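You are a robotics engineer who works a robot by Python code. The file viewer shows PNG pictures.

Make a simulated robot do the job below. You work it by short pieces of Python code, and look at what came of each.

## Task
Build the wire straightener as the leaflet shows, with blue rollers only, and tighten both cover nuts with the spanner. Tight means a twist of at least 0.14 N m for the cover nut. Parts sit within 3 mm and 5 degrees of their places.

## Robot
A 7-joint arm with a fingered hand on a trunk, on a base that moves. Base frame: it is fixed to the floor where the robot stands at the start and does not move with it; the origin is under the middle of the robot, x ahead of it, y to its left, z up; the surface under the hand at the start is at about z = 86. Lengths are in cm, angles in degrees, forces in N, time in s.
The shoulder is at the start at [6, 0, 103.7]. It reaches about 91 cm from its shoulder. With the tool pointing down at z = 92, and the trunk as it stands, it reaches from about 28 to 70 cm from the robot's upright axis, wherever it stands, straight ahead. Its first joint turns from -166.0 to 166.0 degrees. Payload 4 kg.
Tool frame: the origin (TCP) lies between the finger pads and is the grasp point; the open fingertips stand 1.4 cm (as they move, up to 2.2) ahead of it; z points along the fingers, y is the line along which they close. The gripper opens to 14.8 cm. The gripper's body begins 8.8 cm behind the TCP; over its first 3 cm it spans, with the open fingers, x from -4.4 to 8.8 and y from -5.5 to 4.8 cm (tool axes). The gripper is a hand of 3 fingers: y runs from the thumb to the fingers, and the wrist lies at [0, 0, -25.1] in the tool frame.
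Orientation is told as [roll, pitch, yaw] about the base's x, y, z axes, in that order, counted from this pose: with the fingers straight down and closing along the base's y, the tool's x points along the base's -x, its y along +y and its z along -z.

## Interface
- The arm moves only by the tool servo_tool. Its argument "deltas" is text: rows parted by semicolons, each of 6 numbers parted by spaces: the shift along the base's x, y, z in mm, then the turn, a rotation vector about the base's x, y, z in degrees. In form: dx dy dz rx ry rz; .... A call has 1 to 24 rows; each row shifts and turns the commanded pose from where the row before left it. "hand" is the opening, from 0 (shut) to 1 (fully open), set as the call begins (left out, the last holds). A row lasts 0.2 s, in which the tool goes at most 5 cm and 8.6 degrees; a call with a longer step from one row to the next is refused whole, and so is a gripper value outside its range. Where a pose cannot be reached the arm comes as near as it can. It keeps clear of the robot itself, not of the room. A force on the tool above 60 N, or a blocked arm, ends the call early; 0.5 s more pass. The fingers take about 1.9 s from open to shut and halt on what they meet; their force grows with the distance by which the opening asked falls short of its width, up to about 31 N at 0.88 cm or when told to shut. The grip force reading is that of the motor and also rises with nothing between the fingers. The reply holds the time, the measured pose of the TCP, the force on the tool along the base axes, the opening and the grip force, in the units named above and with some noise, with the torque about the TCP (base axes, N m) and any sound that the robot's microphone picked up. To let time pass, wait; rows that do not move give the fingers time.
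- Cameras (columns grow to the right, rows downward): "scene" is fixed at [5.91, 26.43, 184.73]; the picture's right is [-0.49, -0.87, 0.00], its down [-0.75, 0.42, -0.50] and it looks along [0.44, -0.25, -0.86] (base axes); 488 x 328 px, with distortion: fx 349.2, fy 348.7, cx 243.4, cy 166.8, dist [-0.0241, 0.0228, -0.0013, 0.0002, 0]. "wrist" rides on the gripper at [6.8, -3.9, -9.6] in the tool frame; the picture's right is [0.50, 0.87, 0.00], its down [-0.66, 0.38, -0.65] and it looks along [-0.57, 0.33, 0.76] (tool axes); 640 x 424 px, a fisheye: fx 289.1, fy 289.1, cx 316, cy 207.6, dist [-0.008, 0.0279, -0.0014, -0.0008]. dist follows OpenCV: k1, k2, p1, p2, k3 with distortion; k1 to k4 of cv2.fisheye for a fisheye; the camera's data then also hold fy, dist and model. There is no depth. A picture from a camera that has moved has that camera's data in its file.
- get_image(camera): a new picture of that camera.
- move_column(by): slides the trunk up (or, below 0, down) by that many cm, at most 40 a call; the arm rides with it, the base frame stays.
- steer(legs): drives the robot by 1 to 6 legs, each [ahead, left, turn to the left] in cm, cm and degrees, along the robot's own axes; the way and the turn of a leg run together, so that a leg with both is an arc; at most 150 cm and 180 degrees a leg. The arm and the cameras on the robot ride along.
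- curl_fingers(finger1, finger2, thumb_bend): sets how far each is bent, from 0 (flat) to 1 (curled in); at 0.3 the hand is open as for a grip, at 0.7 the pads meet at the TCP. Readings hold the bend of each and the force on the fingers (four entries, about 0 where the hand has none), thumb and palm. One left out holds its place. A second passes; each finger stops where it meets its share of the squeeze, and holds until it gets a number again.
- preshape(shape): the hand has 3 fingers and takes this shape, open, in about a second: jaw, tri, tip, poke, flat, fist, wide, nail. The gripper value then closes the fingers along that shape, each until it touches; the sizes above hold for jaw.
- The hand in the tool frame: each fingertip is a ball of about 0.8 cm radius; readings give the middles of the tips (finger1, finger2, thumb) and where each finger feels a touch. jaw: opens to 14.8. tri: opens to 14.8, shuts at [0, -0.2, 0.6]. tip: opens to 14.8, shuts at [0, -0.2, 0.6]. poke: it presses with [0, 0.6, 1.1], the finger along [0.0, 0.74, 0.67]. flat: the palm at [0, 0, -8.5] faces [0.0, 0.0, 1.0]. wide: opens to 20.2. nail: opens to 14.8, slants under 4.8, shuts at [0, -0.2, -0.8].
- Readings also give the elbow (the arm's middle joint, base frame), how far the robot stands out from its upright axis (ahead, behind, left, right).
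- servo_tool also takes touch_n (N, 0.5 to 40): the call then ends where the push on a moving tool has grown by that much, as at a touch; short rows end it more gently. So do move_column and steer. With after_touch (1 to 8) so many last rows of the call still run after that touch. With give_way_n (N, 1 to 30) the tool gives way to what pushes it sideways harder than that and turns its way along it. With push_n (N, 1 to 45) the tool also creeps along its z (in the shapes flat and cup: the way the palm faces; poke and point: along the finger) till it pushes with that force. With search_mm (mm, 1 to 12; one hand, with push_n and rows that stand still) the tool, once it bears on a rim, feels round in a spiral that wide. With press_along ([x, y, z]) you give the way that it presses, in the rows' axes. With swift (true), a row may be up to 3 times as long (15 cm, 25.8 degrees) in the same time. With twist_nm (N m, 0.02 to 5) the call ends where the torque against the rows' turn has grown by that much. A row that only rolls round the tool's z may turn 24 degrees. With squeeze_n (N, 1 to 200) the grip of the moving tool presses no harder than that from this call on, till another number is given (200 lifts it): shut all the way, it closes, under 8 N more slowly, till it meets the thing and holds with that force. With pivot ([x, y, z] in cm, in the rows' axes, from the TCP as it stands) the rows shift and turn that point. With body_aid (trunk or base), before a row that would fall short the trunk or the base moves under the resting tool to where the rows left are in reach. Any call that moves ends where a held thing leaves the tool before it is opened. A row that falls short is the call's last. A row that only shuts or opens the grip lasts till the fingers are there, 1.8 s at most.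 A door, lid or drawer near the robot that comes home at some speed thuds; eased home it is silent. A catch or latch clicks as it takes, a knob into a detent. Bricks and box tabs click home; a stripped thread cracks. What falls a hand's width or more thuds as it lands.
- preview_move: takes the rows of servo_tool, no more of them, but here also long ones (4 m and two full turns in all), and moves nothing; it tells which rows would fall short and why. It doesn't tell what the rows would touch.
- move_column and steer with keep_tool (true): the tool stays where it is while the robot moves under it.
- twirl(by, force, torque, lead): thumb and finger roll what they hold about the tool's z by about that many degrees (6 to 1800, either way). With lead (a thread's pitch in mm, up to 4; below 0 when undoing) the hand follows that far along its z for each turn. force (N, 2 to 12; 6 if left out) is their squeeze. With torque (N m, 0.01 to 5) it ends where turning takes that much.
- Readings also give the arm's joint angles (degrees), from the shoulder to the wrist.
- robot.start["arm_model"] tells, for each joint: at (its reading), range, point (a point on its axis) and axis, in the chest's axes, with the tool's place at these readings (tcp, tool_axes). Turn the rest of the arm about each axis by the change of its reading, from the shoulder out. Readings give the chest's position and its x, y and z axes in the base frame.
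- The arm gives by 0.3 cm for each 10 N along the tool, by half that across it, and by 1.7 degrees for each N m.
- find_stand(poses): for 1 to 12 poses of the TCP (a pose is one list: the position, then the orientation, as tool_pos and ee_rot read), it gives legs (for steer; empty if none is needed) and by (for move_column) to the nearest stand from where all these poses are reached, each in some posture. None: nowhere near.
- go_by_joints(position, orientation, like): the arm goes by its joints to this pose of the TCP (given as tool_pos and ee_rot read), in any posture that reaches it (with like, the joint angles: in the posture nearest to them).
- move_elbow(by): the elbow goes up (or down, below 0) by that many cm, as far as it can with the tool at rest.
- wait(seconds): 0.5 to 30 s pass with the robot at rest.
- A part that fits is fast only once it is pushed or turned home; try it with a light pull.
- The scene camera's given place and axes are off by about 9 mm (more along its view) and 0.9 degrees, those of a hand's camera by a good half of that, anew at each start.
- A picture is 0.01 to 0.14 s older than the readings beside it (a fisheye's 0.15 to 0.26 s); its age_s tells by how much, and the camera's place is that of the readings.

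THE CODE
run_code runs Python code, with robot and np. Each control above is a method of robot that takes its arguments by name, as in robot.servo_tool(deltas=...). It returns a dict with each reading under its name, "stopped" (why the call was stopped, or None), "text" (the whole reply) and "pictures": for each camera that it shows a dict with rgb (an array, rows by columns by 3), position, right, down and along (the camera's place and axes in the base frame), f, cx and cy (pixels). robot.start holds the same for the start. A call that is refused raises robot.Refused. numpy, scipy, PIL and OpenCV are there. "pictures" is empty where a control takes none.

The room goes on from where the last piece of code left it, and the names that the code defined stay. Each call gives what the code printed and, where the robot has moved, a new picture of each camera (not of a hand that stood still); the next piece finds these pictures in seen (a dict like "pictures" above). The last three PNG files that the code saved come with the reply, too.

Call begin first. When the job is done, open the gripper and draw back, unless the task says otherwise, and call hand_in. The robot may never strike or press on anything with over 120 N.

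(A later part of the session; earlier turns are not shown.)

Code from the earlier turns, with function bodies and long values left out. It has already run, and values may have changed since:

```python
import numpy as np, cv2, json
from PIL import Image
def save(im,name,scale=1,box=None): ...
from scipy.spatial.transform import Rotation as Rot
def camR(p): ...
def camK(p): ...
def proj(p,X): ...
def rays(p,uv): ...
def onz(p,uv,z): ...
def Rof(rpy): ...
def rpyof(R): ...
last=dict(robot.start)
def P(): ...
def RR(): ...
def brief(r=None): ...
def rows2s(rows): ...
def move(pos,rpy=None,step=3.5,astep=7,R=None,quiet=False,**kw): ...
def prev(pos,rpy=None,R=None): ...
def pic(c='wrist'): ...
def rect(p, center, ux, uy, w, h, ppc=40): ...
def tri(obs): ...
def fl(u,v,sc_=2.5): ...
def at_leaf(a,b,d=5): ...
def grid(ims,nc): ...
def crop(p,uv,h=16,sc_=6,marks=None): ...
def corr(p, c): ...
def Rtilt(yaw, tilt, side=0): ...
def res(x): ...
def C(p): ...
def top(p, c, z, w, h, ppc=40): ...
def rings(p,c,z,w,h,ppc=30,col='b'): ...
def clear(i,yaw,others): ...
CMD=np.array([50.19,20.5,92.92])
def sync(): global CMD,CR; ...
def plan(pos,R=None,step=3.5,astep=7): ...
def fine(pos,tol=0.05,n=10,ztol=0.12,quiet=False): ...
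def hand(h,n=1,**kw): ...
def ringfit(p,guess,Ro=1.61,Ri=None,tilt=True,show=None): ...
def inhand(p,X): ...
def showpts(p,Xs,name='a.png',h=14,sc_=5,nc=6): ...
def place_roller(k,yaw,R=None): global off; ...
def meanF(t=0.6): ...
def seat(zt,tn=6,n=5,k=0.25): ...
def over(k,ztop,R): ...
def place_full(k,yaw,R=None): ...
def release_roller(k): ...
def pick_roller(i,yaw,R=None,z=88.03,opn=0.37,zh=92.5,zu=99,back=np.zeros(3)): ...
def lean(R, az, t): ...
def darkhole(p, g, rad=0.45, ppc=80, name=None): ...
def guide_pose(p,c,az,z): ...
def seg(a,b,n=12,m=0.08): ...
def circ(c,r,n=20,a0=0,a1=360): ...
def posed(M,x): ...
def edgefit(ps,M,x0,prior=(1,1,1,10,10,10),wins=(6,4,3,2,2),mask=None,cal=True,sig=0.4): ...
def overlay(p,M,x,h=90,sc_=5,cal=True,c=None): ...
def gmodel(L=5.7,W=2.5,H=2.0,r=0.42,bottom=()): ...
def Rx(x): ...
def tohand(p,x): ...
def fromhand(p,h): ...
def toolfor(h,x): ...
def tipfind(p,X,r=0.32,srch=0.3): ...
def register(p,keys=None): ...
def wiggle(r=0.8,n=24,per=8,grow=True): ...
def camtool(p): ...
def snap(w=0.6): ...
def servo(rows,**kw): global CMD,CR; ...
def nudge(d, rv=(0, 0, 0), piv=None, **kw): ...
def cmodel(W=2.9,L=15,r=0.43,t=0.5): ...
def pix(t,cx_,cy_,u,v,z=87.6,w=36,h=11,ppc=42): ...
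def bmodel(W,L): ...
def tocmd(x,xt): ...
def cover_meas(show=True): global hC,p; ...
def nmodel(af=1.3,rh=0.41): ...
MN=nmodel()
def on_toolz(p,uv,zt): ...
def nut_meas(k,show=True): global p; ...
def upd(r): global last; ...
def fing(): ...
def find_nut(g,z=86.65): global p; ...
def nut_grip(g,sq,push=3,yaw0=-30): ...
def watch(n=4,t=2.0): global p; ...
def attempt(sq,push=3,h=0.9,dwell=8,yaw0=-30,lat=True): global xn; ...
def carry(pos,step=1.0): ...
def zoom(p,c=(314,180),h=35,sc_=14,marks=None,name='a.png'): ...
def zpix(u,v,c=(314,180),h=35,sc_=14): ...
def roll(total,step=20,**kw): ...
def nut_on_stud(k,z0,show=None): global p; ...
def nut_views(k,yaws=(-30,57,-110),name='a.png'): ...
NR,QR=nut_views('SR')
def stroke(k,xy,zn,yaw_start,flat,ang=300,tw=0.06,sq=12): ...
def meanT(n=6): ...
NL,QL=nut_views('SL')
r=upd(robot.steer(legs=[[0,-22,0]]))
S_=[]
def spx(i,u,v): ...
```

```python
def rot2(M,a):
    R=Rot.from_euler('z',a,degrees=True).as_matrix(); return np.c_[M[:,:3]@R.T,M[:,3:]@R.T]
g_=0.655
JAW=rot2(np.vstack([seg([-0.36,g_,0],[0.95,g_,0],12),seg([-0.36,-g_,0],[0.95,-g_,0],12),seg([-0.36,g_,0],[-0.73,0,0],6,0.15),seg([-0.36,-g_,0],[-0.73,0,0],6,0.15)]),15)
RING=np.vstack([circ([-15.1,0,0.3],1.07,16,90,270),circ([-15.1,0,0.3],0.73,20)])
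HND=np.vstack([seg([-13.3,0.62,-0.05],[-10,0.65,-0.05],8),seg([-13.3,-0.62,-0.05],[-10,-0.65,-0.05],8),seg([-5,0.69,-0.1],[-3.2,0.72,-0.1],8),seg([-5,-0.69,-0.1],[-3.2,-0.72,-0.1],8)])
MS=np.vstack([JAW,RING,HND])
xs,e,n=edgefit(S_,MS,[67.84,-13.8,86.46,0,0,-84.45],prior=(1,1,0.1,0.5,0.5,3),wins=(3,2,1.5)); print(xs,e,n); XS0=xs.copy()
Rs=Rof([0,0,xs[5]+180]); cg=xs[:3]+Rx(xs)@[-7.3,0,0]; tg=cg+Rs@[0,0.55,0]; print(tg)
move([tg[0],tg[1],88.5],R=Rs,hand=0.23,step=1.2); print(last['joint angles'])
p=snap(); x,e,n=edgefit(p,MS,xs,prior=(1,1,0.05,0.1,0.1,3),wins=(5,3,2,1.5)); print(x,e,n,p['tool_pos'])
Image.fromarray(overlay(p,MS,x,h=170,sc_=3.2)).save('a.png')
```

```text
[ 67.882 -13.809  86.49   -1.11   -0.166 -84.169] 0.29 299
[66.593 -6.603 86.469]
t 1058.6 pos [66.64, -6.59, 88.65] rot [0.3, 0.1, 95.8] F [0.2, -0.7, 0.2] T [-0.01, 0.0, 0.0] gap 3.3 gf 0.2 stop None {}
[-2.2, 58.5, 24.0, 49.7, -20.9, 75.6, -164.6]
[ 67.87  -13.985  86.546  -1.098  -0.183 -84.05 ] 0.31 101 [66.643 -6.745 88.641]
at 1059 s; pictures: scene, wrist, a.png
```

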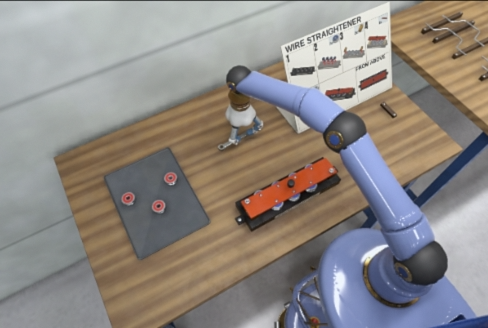

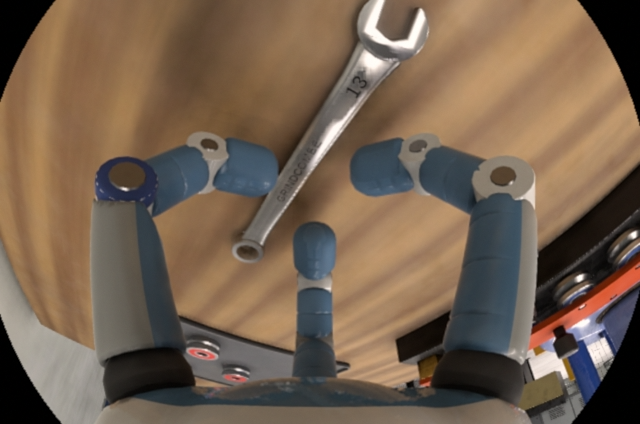

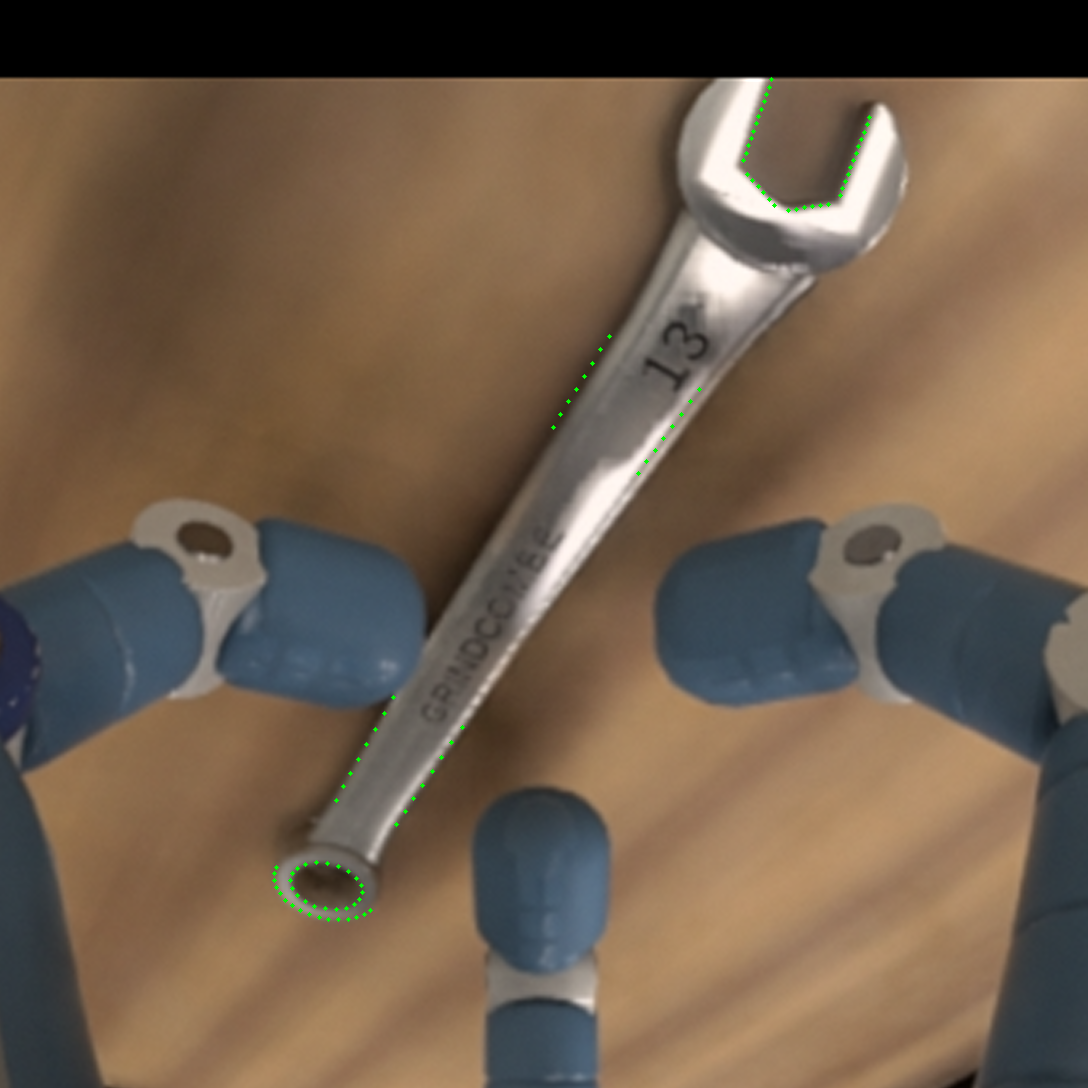

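```python
HND=np.vstack([seg([-13.3,0.6,-0.05],[-10,0.6,-0.05],8),seg([-13.3,-0.64,-0.05],[-10,-0.72,-0.05],8),seg([-5,0.56,-0.1],[-3.2,0.57,-0.1],8),seg([-5,-0.82,-0.1],[-3.2,-0.88,-0.1],8)])
MS=np.vstack([JAW,RING,HND])
cg=x[:3]+Rx(x)@[-7.3,-0.1,0]; tg=cg+Rs@[0,0.55,0]; d=tg[:2]-p['tool_pos'][:2]; print(d)
nudge([d[0],d[1],-1.6])
r=servo([[0,0,-2,0,0,0]]*8,touch_n=2); brief()
r=servo([[0]*6]*3,push_n=3); brief(); fing()
pS0=snap(0.5)
r=servo([[0]*6]*4,hand=0,squeeze_n=15,push_n=3); brief(); fing()
pS1=snap(0.5); x1=edgefit(pS1,MS,x,wins=(8,5,3,2,1.5)); print(x1)
servo([[0,0,4,0,0,0]]*2); brief(); fing()
p=snap(1.0); x2=edgefit(p,MS,x1[0]+[0,0,0.7,0,0,0],wins=(8,5,3,2,1.5)); print(x2); fing()
Image.fromarray(np.hstack([overlay(t,MS,xx,h=170,sc_=2.3,c=(330,160)) for t,xx in ((pS1,x1[0]),(p,x2[0]))])).save('a.png')
```

```text
[-0.176 -0.046]
t 1061.7 pos [66.37, -6.67, 86.03] rot [0.3, 0.1, 95.8] F [-0.4, 0.2, 0.8] T [0.02, -0.02, 0.02] gap 3.32 gf 0.1 stop stopped in row 6: the force on the tool changed by as much as was asked; the commanded pose now lies on the row's line, as far along as the tool got {}
t 1062.8 pos [66.37, -6.68, 86.01] rot [0.3, 0.1, 95.8] F [0.3, -0.7, 1.9] T [0.01, 0.01, 0.01] gap 3.46 gf 0.0 stop None {}
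gap 3.46 gf 0.0 tips [[2.18, 1.26, -0.79], [-2.21, 1.33, -0.8], [0.0, -2.48, -0.85]] ff [1.6, 0.3, 0.1, 0.0, 0.6, 0.0] touch [[1.88, 0.77, 0.05], [-1.97, 0.66, 0.02], [-0.04, -2.51, -0.03]]
t 1064.6 pos [66.33, -6.66, 86.03] rot [0.4, 0.0, 95.6] F [-1.5, -0.9, 3.8] T [-0.01, 0.05, 0.01] gap 1.45 gf 0.1 stop None {}
gap 1.45 gf 0.1 tips [[1.02, 0.6, -0.78], [-0.81, 0.68, -0.77], [0.0, -2.05, -0.79]] ff [2.0, 2.1, 0.1, 0.0, 1.5, 0.1] touch [[1.05, 0.33, -0.31], [-0.9, 0.12, -0.24], [0.01, -1.5, -0.42]]
(array([ 68.319, -13.879,  87.124,   1.475,  -2.429, -83.388]), 0.26, 99)
t 1065.9 pos [66.35, -6.59, 86.65] rot [0.4, 0.0, 95.7] F [0.1, -0.3, -1.1] T [-0.02, -0.03, 0.0] gap 0.77 gf 5.5 stop None {}
gap 0.77 gf 5.5 tips [[0.66, 0.48, -0.67], [-0.73, 0.4, -0.75], [-0.08, -1.96, -0.71]] ff [6.3, 7.1, 0.0, 0.0, 7.7, 0.0] touch [[0.31, 0.19, -0.28], [-0.24, 0.13, -0.22], [0.01, -1.45, -0.08]]
(array([ 68.096, -13.796,  87.274,  -4.115,  -1.588, -84.209]), 0.27, 101)
gap 0.77 gf 5.4 tips [[0.66, 0.48, -0.67], [-0.73, 0.4, -0.75], [-0.08, -1.96, -0.71]] ff [6.1, 7.1, 0.0, 0.0, 7.6, 0.1] touch [[0.33, 0.22, -0.31], [-0.29, 0.3, -0.16], [0.01, -1.44, -0.07]]
at 1067 s; pictures: scene, wrist, a.png
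```

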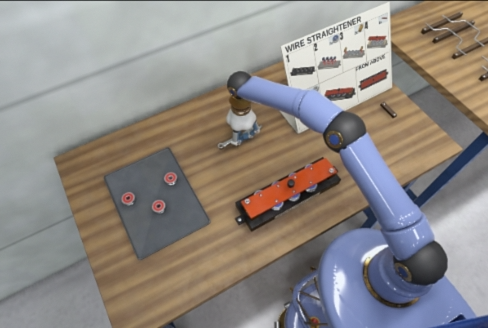

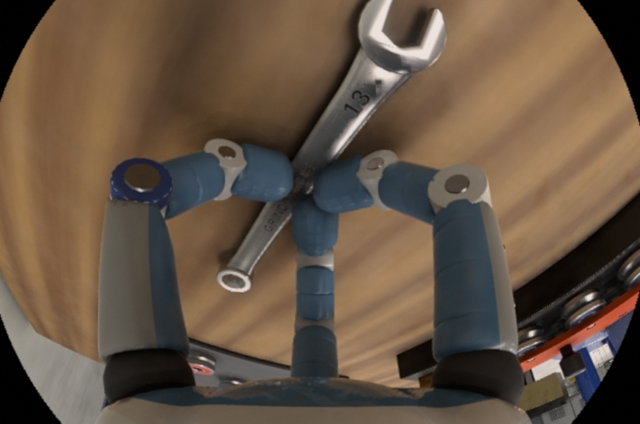

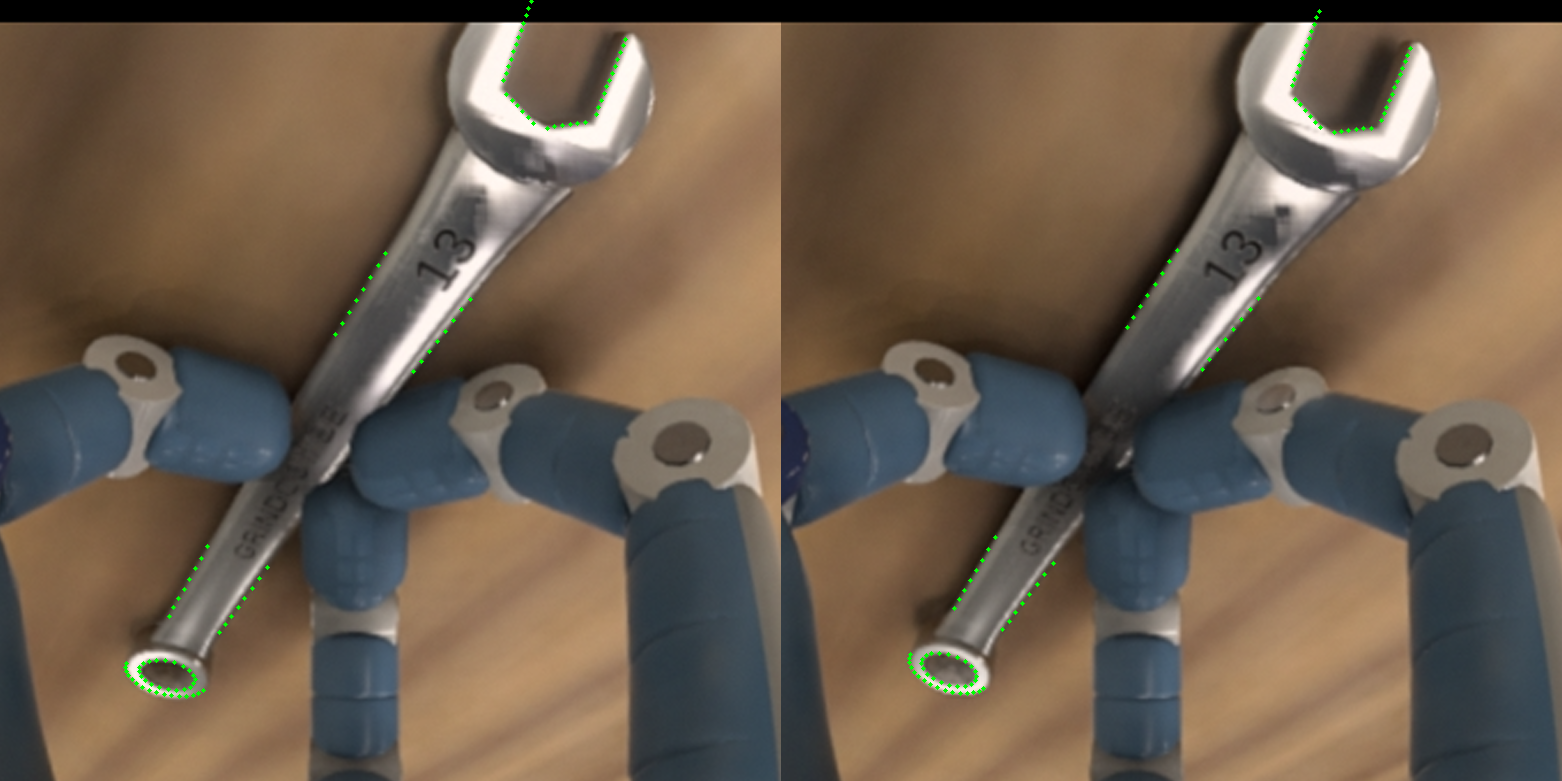

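```python
r=robot.wait(seconds=0.5)
print(r['text'])
```

```text
t: 1067.4
tool_pos: [66.36, -6.6, 86.62]
ee_rot: [0.4, 0.0, 95.7]
force: [0.3, -0.8, -0.9]
mean force: [0.27, -0.33, -1.24]
ft_torque: [-0.01, 0.04, -0.01]
finger_gap: 0.77
gripper_force: 4.5
shape: nail
bend: [0.74, 0.74, 0.58]
finger forces: [6.2, 7.1, 0.0, 0.1, 7.7, 0.1]
fingertips: [[0.66, 0.48, -0.67], [-0.73, 0.4, -0.75], [-0.08, -1.96, -0.71]]
touch: [[0.28, 0.13, -0.29], [-0.26, 0.16, -0.23], [0.03, -1.35, -0.13]]
joint angles: [-1.9, 59.0, 23.8, 52.2, -21.2, 72.7, -164.0]
elbow: [36.63, -17.24, 118.12]
trunk travel left (down, up): [-47.4, 11.6]
robot x, y, heading: [-0.09, -19.31, 0.2]
stands out: [73.7, 28.5, 31.6, 29.5]
chest position: [-0.05, -19.87, 103.93]
chest axes: [[1.0, 0.0045, -0.0002], [-0.0045, 1.0, -0.0001], [0.0002, 0.0001, 1.0]]
at 1067 s; pictures: scene, wrist
```

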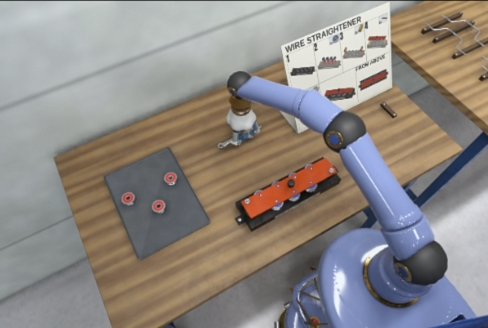

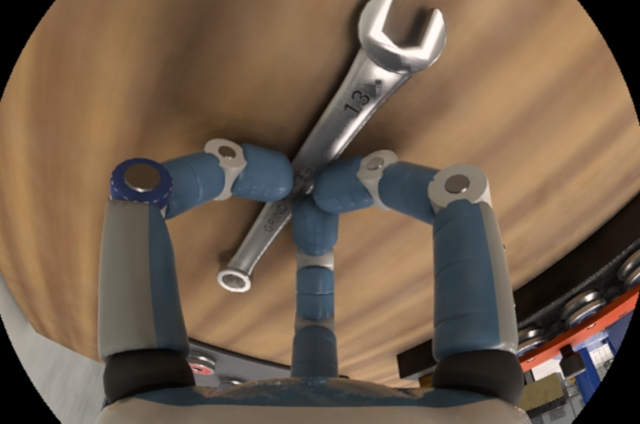

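```python
sync()
def spfit(p,h,prior=(.3,.3,.3,4,4,4),wins=(5,3,2,1.5,1.5)):
    x,e,n=edgefit(p,MS,fromhand(p,h),prior=prior,wins=wins)
    return x,tohand(p,x),e
def hs(h): return np.round(h[0],2),np.round(Rot.from_matrix(np.diag([1,-1,-1])@h[1]).as_euler('xyz',degrees=True),1)
pA=snap(); 
xA,e,n=edgefit(pA,MS,x2[0],prior=(.3,.3,.3,4,4,4),wins=(5,3,2,1.5,1.5)); hA=tohand(pA,xA); print(xA,e,n,hs(hA))
nudge([0,0,0.6])
for i in range(3):
    servo([[15,0,0,0,0,0],[-15,0,0,0,0,0],[0,15,0,0,0,0],[0,-15,0,0,0,0],[0,0,10,0,0,0],[0,0,-10,0,0,0],[0,0,0,0,0,6],[0,0,0,0,0,-6]])
pB=snap(); xB,hB,e=spfit(pB,hA); print(xB,e,hs(hB)); fing()
Image.fromarray(overlay(pB,MS,xB,h=170,sc_=3)).save('a.png')
print(MS.shape if hasattr(MS,'shape') else type(MS)); print(np.round(JAW,2) if hasattr(JAW,'shape') else JAW)
```

```text
[ 68.097 -13.795  87.276  -3.893  -1.586 -84.216] 0.27 101 (array([ 7.28, -0.95, -0.67]), array([-3.5, -1.5,  0.1]))
[ 68.05  -13.844  87.869  -5.356  -1.249 -84.288] 0.29 (array([ 7.28, -0.93, -0.66]), array([-5.2, -1.4, -0.2]))
gap 0.76 gf 5.4 tips [[0.6, 0.4, -0.78], [-0.73, 0.4, -0.75], [-0.08, -1.96, -0.71]] ff [6.4, 7.5, 0.0, 0.0, 8.2, 0.0] touch [[0.26, 0.24, -0.32], [-0.36, 0.11, -0.29], [0.0, -1.37, -0.09]]
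(104, 6)
[[-0.42  0.57  0.    0.97  0.26  0.  ]
 [-0.32  0.59  0.    0.97  0.26  0.  ]
 [-0.22  0.62  0.    0.97  0.26  0.  ]
 [-0.13  0.64  0.    0.97  0.26  0.  ]
 [-0.03  0.67  0.    0.97  0.26  0.  ]
 [ 0.07  0.7   0.    0.97  0.26  0.  ]
 [ 0.16  0.72  0.    0.97  0.26  0.  ]
 [ 0.26  0.75  0.    0.97  0.26  0.  ]
 [ 0.36  0.77  0.    0.97  0.26  0.  ]
 [ 0.45  0.8   0.    0.97  0.26  0.  ]
 [ 0.55  0.83  0.    0.97  0.26  0.  ]
 [ 0.65  0.85  0.    0.97  0.26  0.  ]
 [-0.08 -0.7   0.    0.97  0.26  0.  ]
 [ 0.02 -0.67  0.    0.97  0.26  0.  ]
 [ 0.12 -0.65  0.    0.97  0.26  0.  ]
 [ 0.21 -0.62  0.    0.97  0.26  0.  ]
 [ 0.31 -0.6   0.    0.97  0.26  0.  ]
 [ 0.41 -0.57  0.    0.97  0.26  0.  ]
 [ 0.5  -0.54  0.    0.97  0.26  0.  ]
 [ 0.6  -0.52  0.    0.97  0.26  0.  ]
 [ 0.7  -0.49  0.    0.97  0.26  0.  ]
 [ 0.79 -0.47  0.    0.97  0.26  0.  ]
 [ 0.89 -0.44  0.    0.97  0.26  0.  ]
 [ 0.99 -0.41  0.    0.97  0.26  0.  ]
 [-0.55  0.43  0.   -0.25 -0.97  0.  ]
 [-0.57  0.33  0.   -0.25 -0.97  0.  ]
 [-0.6   0.23  0.   -0.25 -0.97  0.  ]
 [-0.62  0.12  0.   -0.25 -0.97  0.  ]
 [-0.65  0.02  0.   -0.25 -0.97  0.  ]
 [-0.68 -0.08  0.   -0.25 -0.97  0.  ]
 [-0.26 -0.65  0.   -0.7   0.71  0.  ]
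 [-0.33 -0.57  0.   -0.7   0.71  0.  ]
 [-0.4  -0.49  0.   -0.7   0.71  0.  ]
 [-0.48 -0.42  0.   -0.7   0.71  0.  ]
 [-0.55 -0.34  0.   -0.7   0.71  0.  ]
 [-0.63 -0.27  0.   -0.7   0.71  0.  ]]
at 1075 s; pictures: scene, wrist, a.png
```

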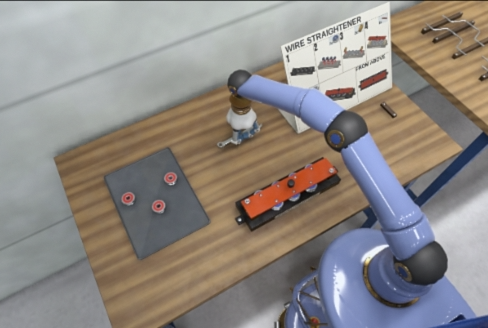

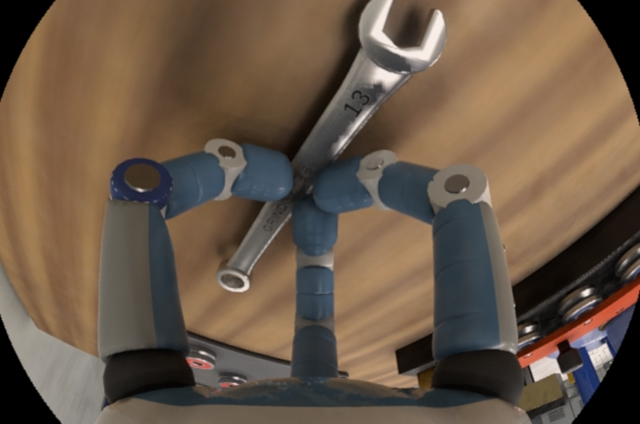

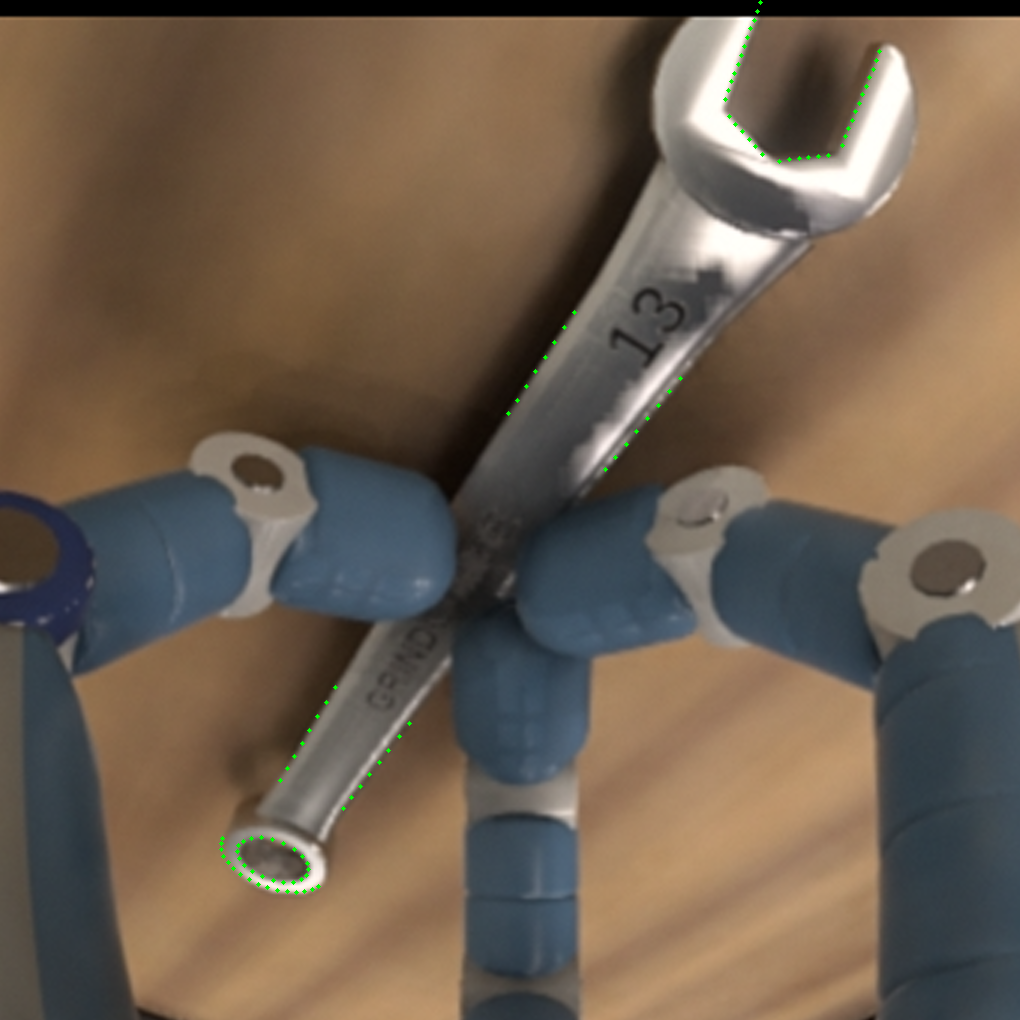

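```python
print('NL',NL,'NR',NR); print(np.round(MN[:6],3))
H=[hA,hB]
move([60,0,88.0],[0,0,95.7],step=1.5)
move([58,2,88.0],[0,0,38.5],step=1.5,astep=5)
p=snap(); x,h,e=spfit(p,hB); H.append(h); print(x,e,hs(h)); fing()
move([56,8,95.0],[0,0,38.5],step=1.2)
p=snap(); x,h,e=spfit(p,hB); H.append(h); print(x,e,hs(h)); fing()
```

```text
NL [42.719  4.616 92.26   0.009 -0.017 23.945] NR [ 39.181 -22.427  92.291  -0.011  -0.014  33.812]
[[ 0.52   0.45   0.    -0.866  0.5    0.   ]
 [ 0.422  0.507  0.    -0.866  0.5    0.   ]
 [ 0.325  0.563  0.    -0.866  0.5    0.   ]
 [ 0.227  0.619  0.    -0.866  0.5    0.   ]
 [ 0.13   0.675  0.    -0.866  0.5    0.   ]
 [-0.13   0.675  0.    -0.866 -0.5    0.   ]]
t 1077.3 pos [60.09, -0.07, 88.01] rot [-0.3, 0.0, 95.9] F [0.1, 0.2, -0.1] T [-0.01, -0.02, -0.01] gap 0.73 gf 5.0 stop None {}
t 1080.0 pos [57.85, 2.08, 88.05] rot [-0.3, 0.0, 38.5] F [0.5, -0.4, -0.4] T [0.01, -0.02, -0.03] gap 0.73 gf 4.8 stop None {}
[  52.774   -3.189   88.727   -2.591   -1.512 -141.742] 0.13 (array([ 7.27, -0.92, -0.69]), array([-3. , -1.6, -0.3]))
gap 0.73 gf 5.1 tips [[0.6, 0.4, -0.78], [-0.73, 0.4, -0.75], [-0.08, -1.96, -0.71]] ff [6.4, 7.3, 0.0, 0.0, 8.6, 0.1] touch [[0.33, 0.21, -0.33], [-0.4, 0.05, -0.28], [-0.03, -1.42, -0.1]]
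t 1082.5 pos [55.85, 8.04, 94.99] rot [-0.5, 0.0, 38.6] F [-0.4, -0.8, -0.1] T [-0.01, -0.01, 0.02] gap 0.73 gf 5.0 stop None {}
[  50.586    2.672   95.659   -4.552   -1.53  -141.747] 0.27 (array([ 7.26, -0.92, -0.68]), array([-4.9, -1.5, -0.4]))
gap 0.73 gf 5.4 tips [[0.6, 0.4, -0.78], [-0.73, 0.4, -0.75], [-0.08, -1.96, -0.71]] ff [6.5, 7.3, 0.0, 0.1, 8.4, 0.0] touch [[0.31, 0.22, -0.19], [-0.32, 0.08, -0.27], [0.16, -1.38, -0.06]]
at 1083 s; pictures: scene, wrist
```

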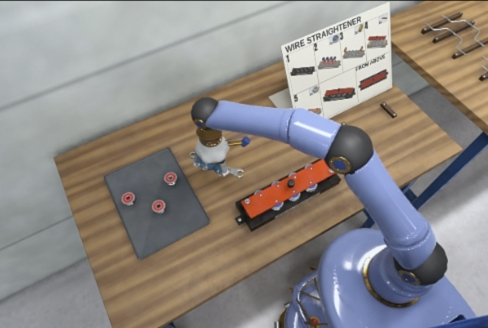

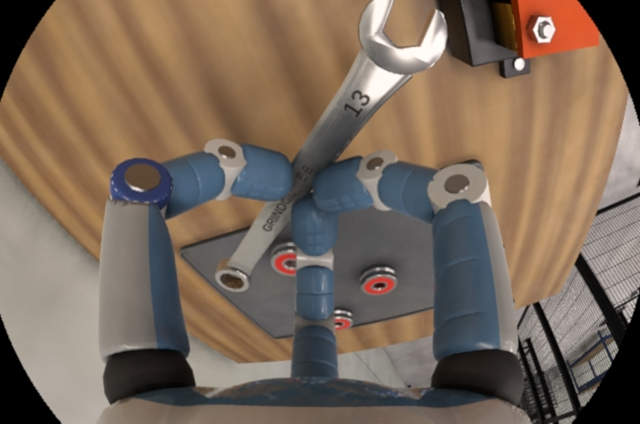

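```python
def hmean(H): return np.mean([h[0] for h in H],0),Rot.from_matrix([h[1] for h in H]).mean().as_matrix()
hS=hmean(H); print(hs(hS))
tp,Rt=toolfor(hS,[42.73,4.60,94.6,0,0,-141.3]); print(tp,rpyof(Rt))
move(tp,R=Rt,step=1.2)
tp,Rt=toolfor(hS,[42.73,4.60,93.6,0,0,-141.3]); move(tp,R=Rt,step=0.5)
p=snap(); x,h,e=spfit(p,hS); print(x,e,hs(h))
c=proj(C(p),[42.73,4.6,92.26])[0]; print(c)
q=C(p); uv=np.vstack([proj(q,posed(MS,x)[0]),proj(q,posed(MN[:30],np.array(NL))[0])])
Image.fromarray(np.hstack([crop(p,[c[0],60],60,6,uv),crop(p,[c[0],60],60,6)])).save('a.png')
```

```text
(array([ 7.27, -0.93, -0.67]), array([-4.2, -1.5, -0.2]))
[47.842  9.87  94.049] [-4.18  -1.481 39.005]
t 1085.1 pos [47.55, 9.87, 94.08] rot [-4.3, -1.5, 39.1] F [-0.3, 0.4, -0.7] T [0.05, -0.02, 0.0] gap 0.73 gf 4.8 stop None {}
t 1086.0 pos [47.71, 9.73, 93.02] rot [-4.3, -1.4, 38.9] F [-0.3, 0.4, -0.6] T [0.04, 0.03, -0.02] gap 0.73 gf 5.1 stop None {}
[  42.489    4.622   93.327   -0.991    0.926 -141.706] 0.28 (array([ 7.28, -0.84, -0.46]), array([-5.3, -0.6, -0.7]))
[392.53   26.775]
at 1087 s; pictures: scene, wrist, a.png
```

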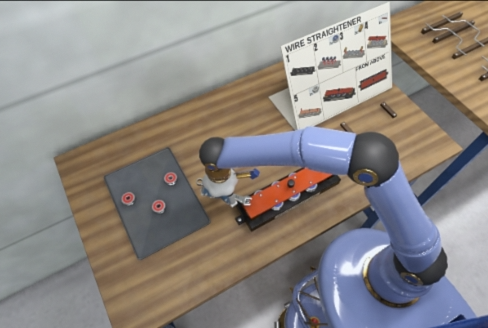

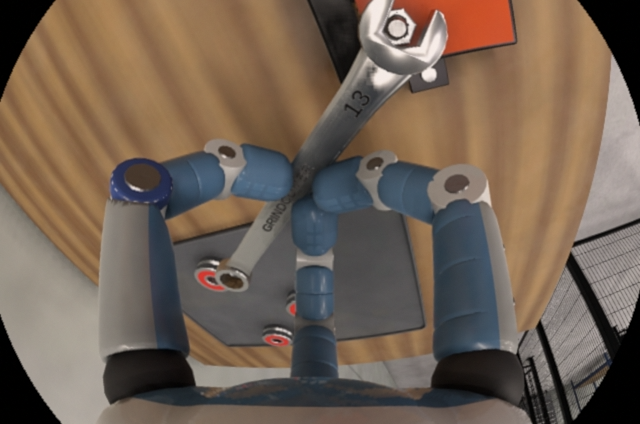

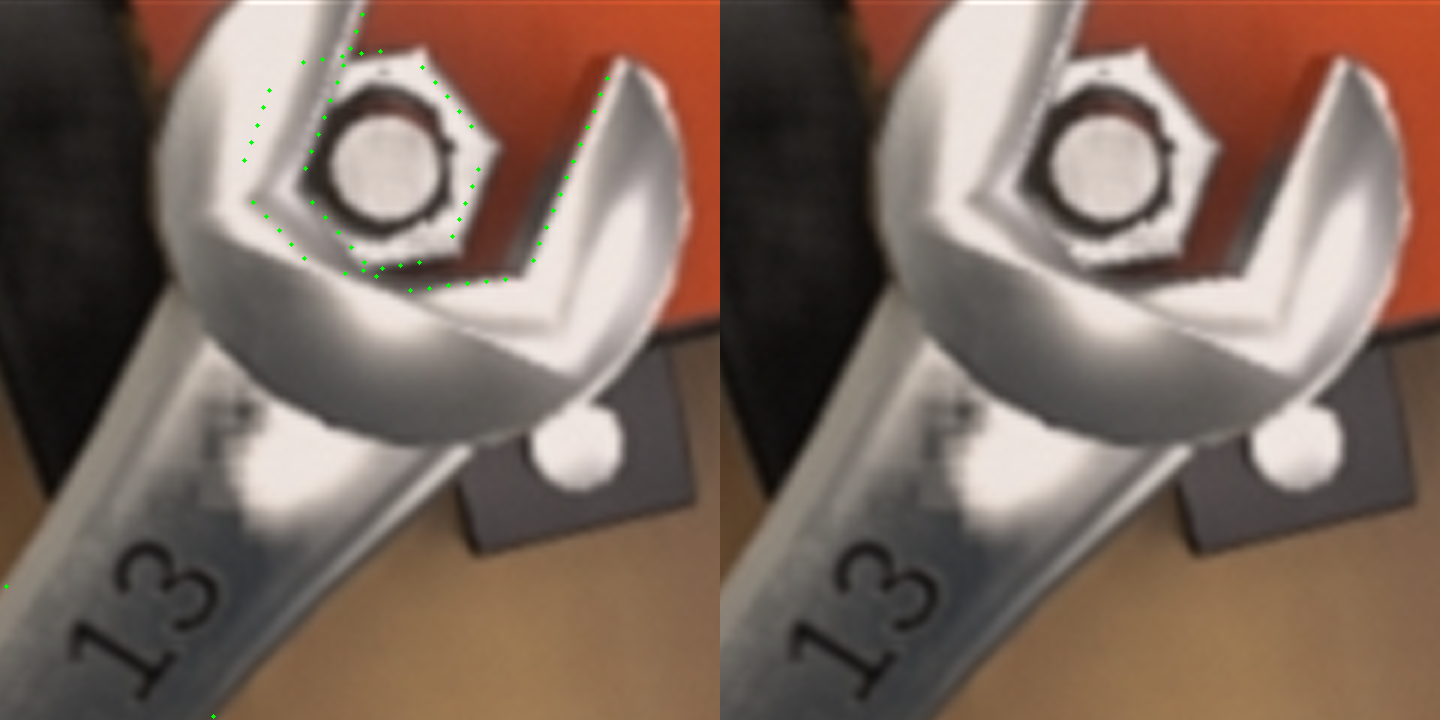

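```python
from matplotlib.path import Path as MPath
def injaw(p,h,shr=0.06):
    xs=fromhand(p,h); d=np.array([np.cos(np.radians(15)),np.sin(np.radians(15))]); n=np.array([-d[1],d[0]])
    pl=[(2,.66-shr),(-.36,.66-shr),(-.76+shr,0),(-.36,-.66+shr),(2,-.66+shr)]
    out=[]
    for zz in (0,-0.45):
        X=np.array([np.r_[a*d+b*n,zz] for a,b in pl])@Rx(xs).T+xs[:3]; out.append(MPath(proj(C(p),X)))
    return lambda q,uv: out[0].contains_points(uv)&out[1].contains_points(uv)
def rel(p,h,N):
    xs=fromhand(p,h)
    xn,e,n=edgefit(p,MN[:30],np.array(N),prior=(.2,.2,.02,.1,.1,4),wins=(3,2,1.5,1.5),mask=injaw(p,h))
    a=np.radians(xs[5]+15); d=np.array([np.cos(a),np.sin(a)]); nn=np.array([-d[1],d[0]]); o=xn[:2]-xs[:2]
    print('spanner',xs,'nut',xn,e,n,'| along %.3f across %.3f dyaw %.1f'%(o@d,o@nn,(xn[5]+30-xs[5]-15+30)%60-30))
    c=proj(C(p),xs[:3])[0]; q=C(p); uv=np.vstack([proj(q,posed(MS,xs)[0]),proj(q,posed(MN[:30],xn)[0])])
    Image.fromarray(np.hstack([crop(p,[c[0],55],55,6,uv),crop(p,[c[0],55],55,6)])).save('a.png')
    return xs,xn
xs,xn=rel(p,hS,NL)
```

```text
Traceback (most recent call last):
  File "code113", line 1, in <module>
    from matplotlib.path import Path as MPath
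ModuleNotFoundError: No module named 'matplotlib'
at 1087 s; pictures: none, as the robot has not moved
```

```python
import cv2
def injaw(p,h,shr=0.06):
    xs=fromhand(p,h); d=np.array([np.cos(np.radians(15)),np.sin(np.radians(15))]); n=np.array([-d[1],d[0]])
    pl=[(2,.66-shr),(-.36,.66-shr),(-.76+shr,0),(-.36,-.66+shr),(2,-.66+shr)]
    out=[]
    for zz in (0,-0.45):
        X=np.array([np.r_[a*d+b*n,zz] for a,b in pl])@Rx(xs).T+xs[:3]; out.append(proj(C(p),X).astype(np.float32))
    return lambda q,uv: np.array([all(cv2.pointPolygonTest(o,(float(u),float(v)),False)>0 for o in out) for u,v in uv])
def rel(p,h,N):
    xs=fromhand(p,h)
    xn,e,n=edgefit(p,MN[:30],np.array(N),prior=(.2,.2,.02,.1,.1,4),wins=(3,2,1.5,1.5),mask=injaw(p,h))
    a=np.radians(xs[5]+15); d=np.array([np.cos(a),np.sin(a)]); nn=np.array([-d[1],d[0]]); o=xn[:2]-xs[:2]
    print('spanner',xs,'nut',xn,e,n,'| along %.3f across %.3f dyaw %.1f'%(o@d,o@nn,(xn[5]+30-xs[5]-15+30)%60-30))
    c=proj(C(p),xs[:3])[0]; q=C(p); uv=np.vstack([proj(q,posed(MS,xs)[0]),proj(q,posed(MN[:30],xn)[0])])
    Image.fromarray(np.hstack([crop(p,[c[0],55],55,6,uv),crop(p,[c[0],55],55,6)])).save('a.png')
    return xs,xn
xs,xn=rel(p,hS,NL)
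```

```text
spanner [  42.532    4.565   93.546    0.107    0.019 -141.286] nut [42.665  4.634 92.253  0.006 -0.016 24.545] 0.13 16 | along -0.133 across 0.066 dyaw 0.8
at 1087 s; pictures: a.png
```

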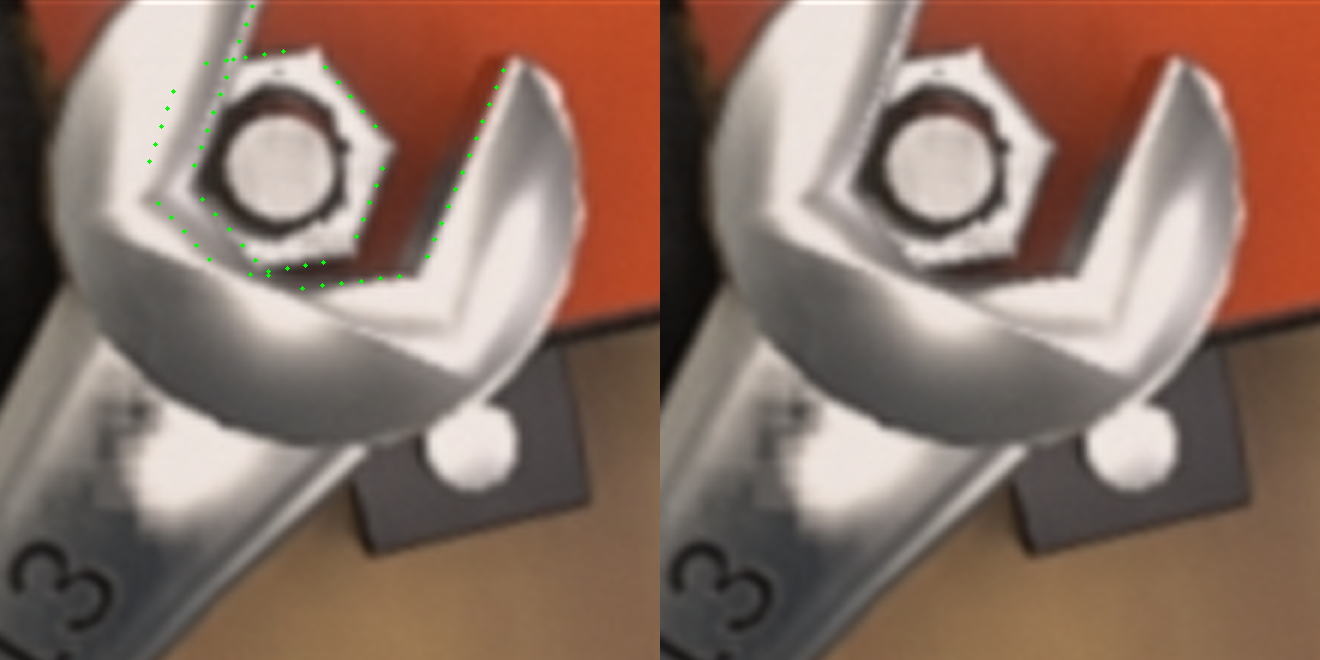

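```python
aj=np.radians(xs[5]+15); dj=np.array([np.cos(aj),np.sin(aj),0]); nj=np.array([-dj[1],dj[0],0])
T0,F0=meanT(4); print('base',T0,F0)
nudge((-0.133-1.8)*dj+0.05*nj,rv=(0,0,0.5),piv=xs[:3])
nudge([0,0,-0.9]); r=nudge([0,0,-0.37]); brief()
p=snap(); print(fromhand(p,hS),p['F'])
nudge(0.55*dj); p=snap(); print(p['F'],meanF())
xs,xn=rel(p,hS,NL)
```

```text
base [-0.    -0.013 -0.01 ] [-0.275 -0.025 -0.4  ]
t 1090.6 pos [48.92, 11.45, 91.88] rot [-4.1, -1.4, 39.5] F [-0.6, 0.5, -0.1] T [-0.02, 0.04, 0.01] gap 0.73 gf 5.0 stop None {}
[  43.934    6.138   92.468    0.063   -0.068 -140.802] [ 0.  -0.5 -0.4]
[ 3.5  3.1 -0.1] (array([ 3.27,  3.22, -0.85]), array([-0.01,  0.02,  0.05]))
spanner [  43.612    5.673   92.579    0.028   -0.033 -140.7  ] nut [42.708  4.575 92.26   0.009 -0.017 22.416] 0.35 3 | along 1.418 across -0.093 dyaw -1.9
at 1093 s; pictures: scene, wrist, a.png
```

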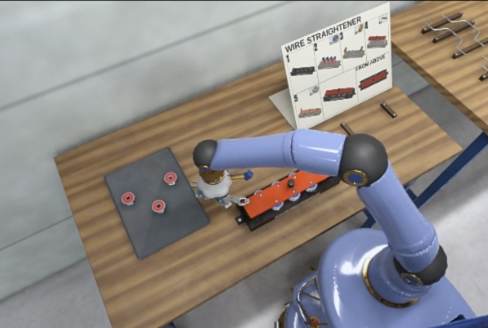

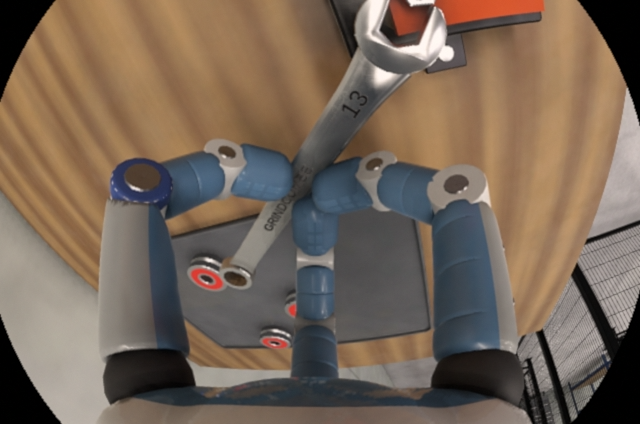

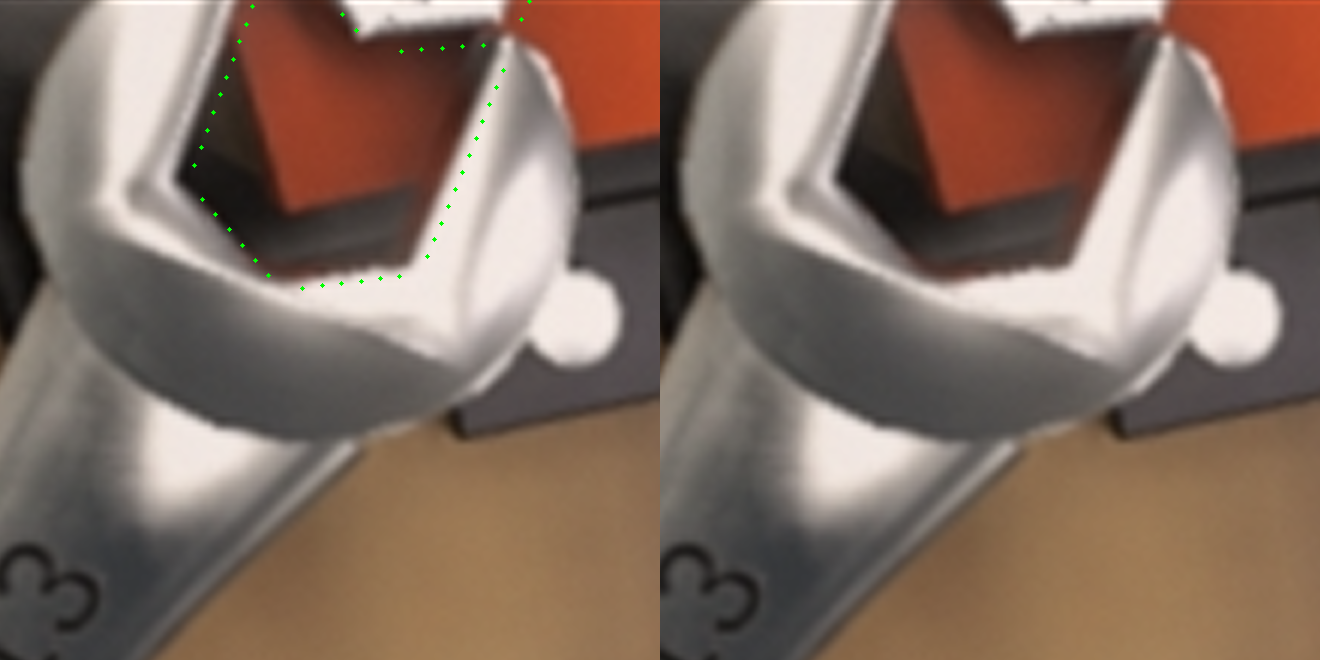

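```python
pc=p
nudge(-0.3*dj); print(meanF())
nudge([0,0,-0.25]); print(meanF())
p=snap(); x,h,e=spfit(p,hS,prior=(.2,.2,.1,1,1,3),wins=(3,2,1.5,1.5)); print(x,e,hs(h)); fing()
xs,xn=rel(p,h,NL); print(CMD,P())
```

```text
(array([-0.17,  0.02, -0.16]), array([0.  , 0.01, 0.  ]))
(array([0.2 , 0.03, 0.16]), array([-0.09,  0.08,  0.  ]))
[  43.762    5.877   92.477    0.411   -1.798 -140.064] 0.3 (array([ 7.26, -1.07, -0.93]), array([-3.9, -3.1,  0.7]))
gap 0.73 gf 4.5 tips [[0.65, 0.48, -0.82], [-0.65, 0.35, -0.84], [-0.08, -1.96, -0.71]] ff [6.8, 0.0, 0.1, 0.1, 18.0, 0.1] touch [[0.29, 0.17, -0.5], None, [-0.23, -1.39, -0.02]]
numpy/_core/fromnumeric.py:3860: RuntimeWarning: Mean of empty slice.
  return _methods._mean(a, axis=axis, dtype=dtype,
numpy/_core/_methods.py:144: RuntimeWarning: invalid value encountered in scalar divide
  ret = ret.dtype.type(ret / rcount)
spanner [  43.762    5.877   92.477    0.411   -1.798 -140.064] nut [42.719  4.616 92.26   0.009 -0.017 23.945] nan 0 | along 1.632 across -0.130 dyaw -1.0
[48.82  11.231 91.524] [48.76 11.25 91.67]
at 1096 s; pictures: scene, wrist, a.png
```

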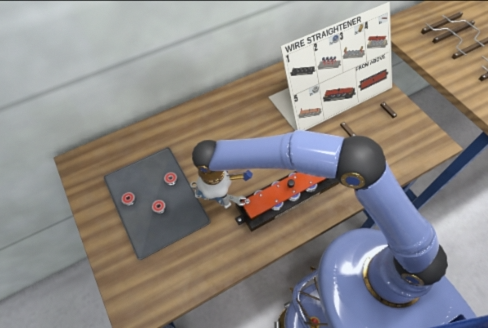

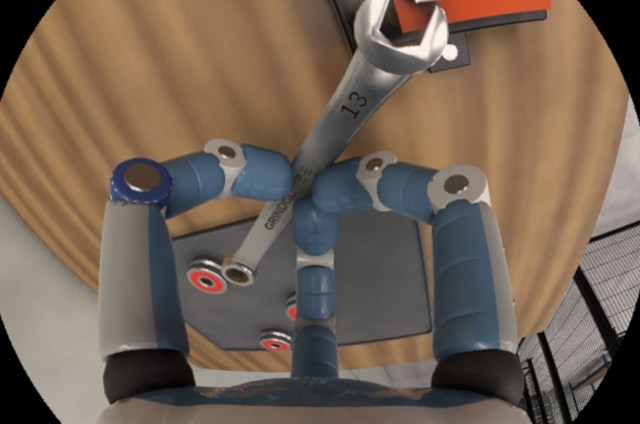

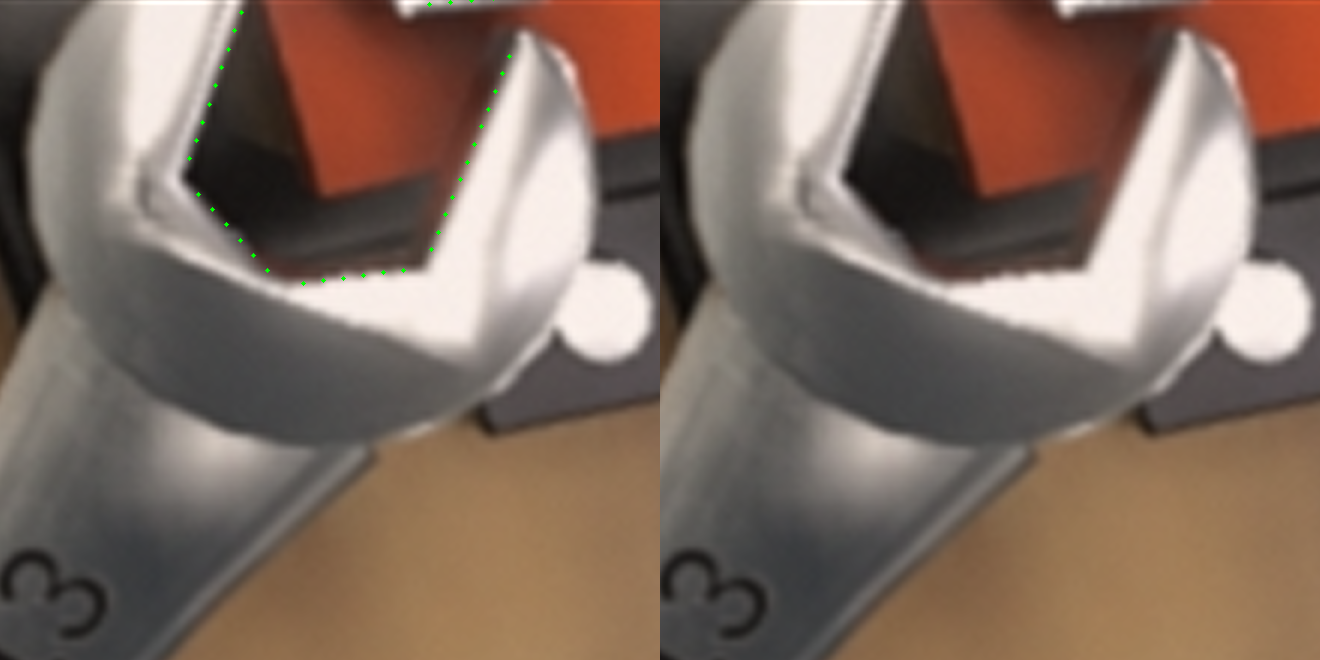

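```python
nudge([0,0,0.2]); print(meanT(3)); fing()
JAW2=JAW.copy(); JAW2[:,:2]*=1.04
MS_old=MS; MS=np.vstack([JAW2,RING,HND]); print(len(JAW),len(RING),len(HND))
for pp in (pA,pB):
    x,h,e=spfit(pp,(hS[0]+[0,0.1,0.3],hS[1])); print(x,e,hs(h))
p=snap(); x,h,e=spfit(p,(hS[0]+[0,0.0,0.2],hS[1]),prior=(.2,.2,.2,2,2,3),wins=(3,2,1.5,1.5)); print(x,e,hs(h)); fing()
xs,xn=rel(p,h,NL); print(CMD,P())
```

```text
(array([-0.017,  0.037,  0.007]), array([-0.167,  0.367, -0.033]))
gap 0.73 gf 4.4 tips [[0.65, 0.48, -0.82], [-0.65, 0.35, -0.84], [-0.08, -1.96, -0.71]] ff [0.1, 0.1, 0.1, 0.1, 13.2, 0.0] touch [None, None, [-0.23, -1.35, -0.12]]
36 36 32
[ 68.022 -13.832  87.006  -4.082  -0.512 -84.556] 0.34 (array([ 7.31, -0.87, -0.4 ]), array([-3.7, -0.4, -0.2]))
[ 68.035 -13.875  87.798   4.248  -1.698 -84.234] 0.31 (array([ 7.31, -0.92, -0.59]), array([ 4.4, -1.9, -0.2]))
[  43.692    5.89    92.294    0.29    -0.988 -139.812] 0.27 (array([ 7.3 , -1.01, -0.57]), array([-4. , -2.3,  0.9]))
gap 0.73 gf 5.3 tips [[0.65, 0.48, -0.82], [-0.65, 0.35, -0.84], [-0.08, -1.96, -0.71]] ff [0.0, 0.0, 0.1, 0.0, 13.4, 0.0] touch [None, None, [-0.17, -1.4, -0.17]]
spanner [  43.692    5.89    92.294    0.29    -0.988 -139.812] nut [42.719  4.616 92.26   0.009 -0.017 23.945] nan 0 | along 1.602 across -0.071 dyaw -1.2
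[48.82  11.231 91.724] [48.64 11.24 91.87]
at 1098 s; pictures: scene, wrist, a.png
```

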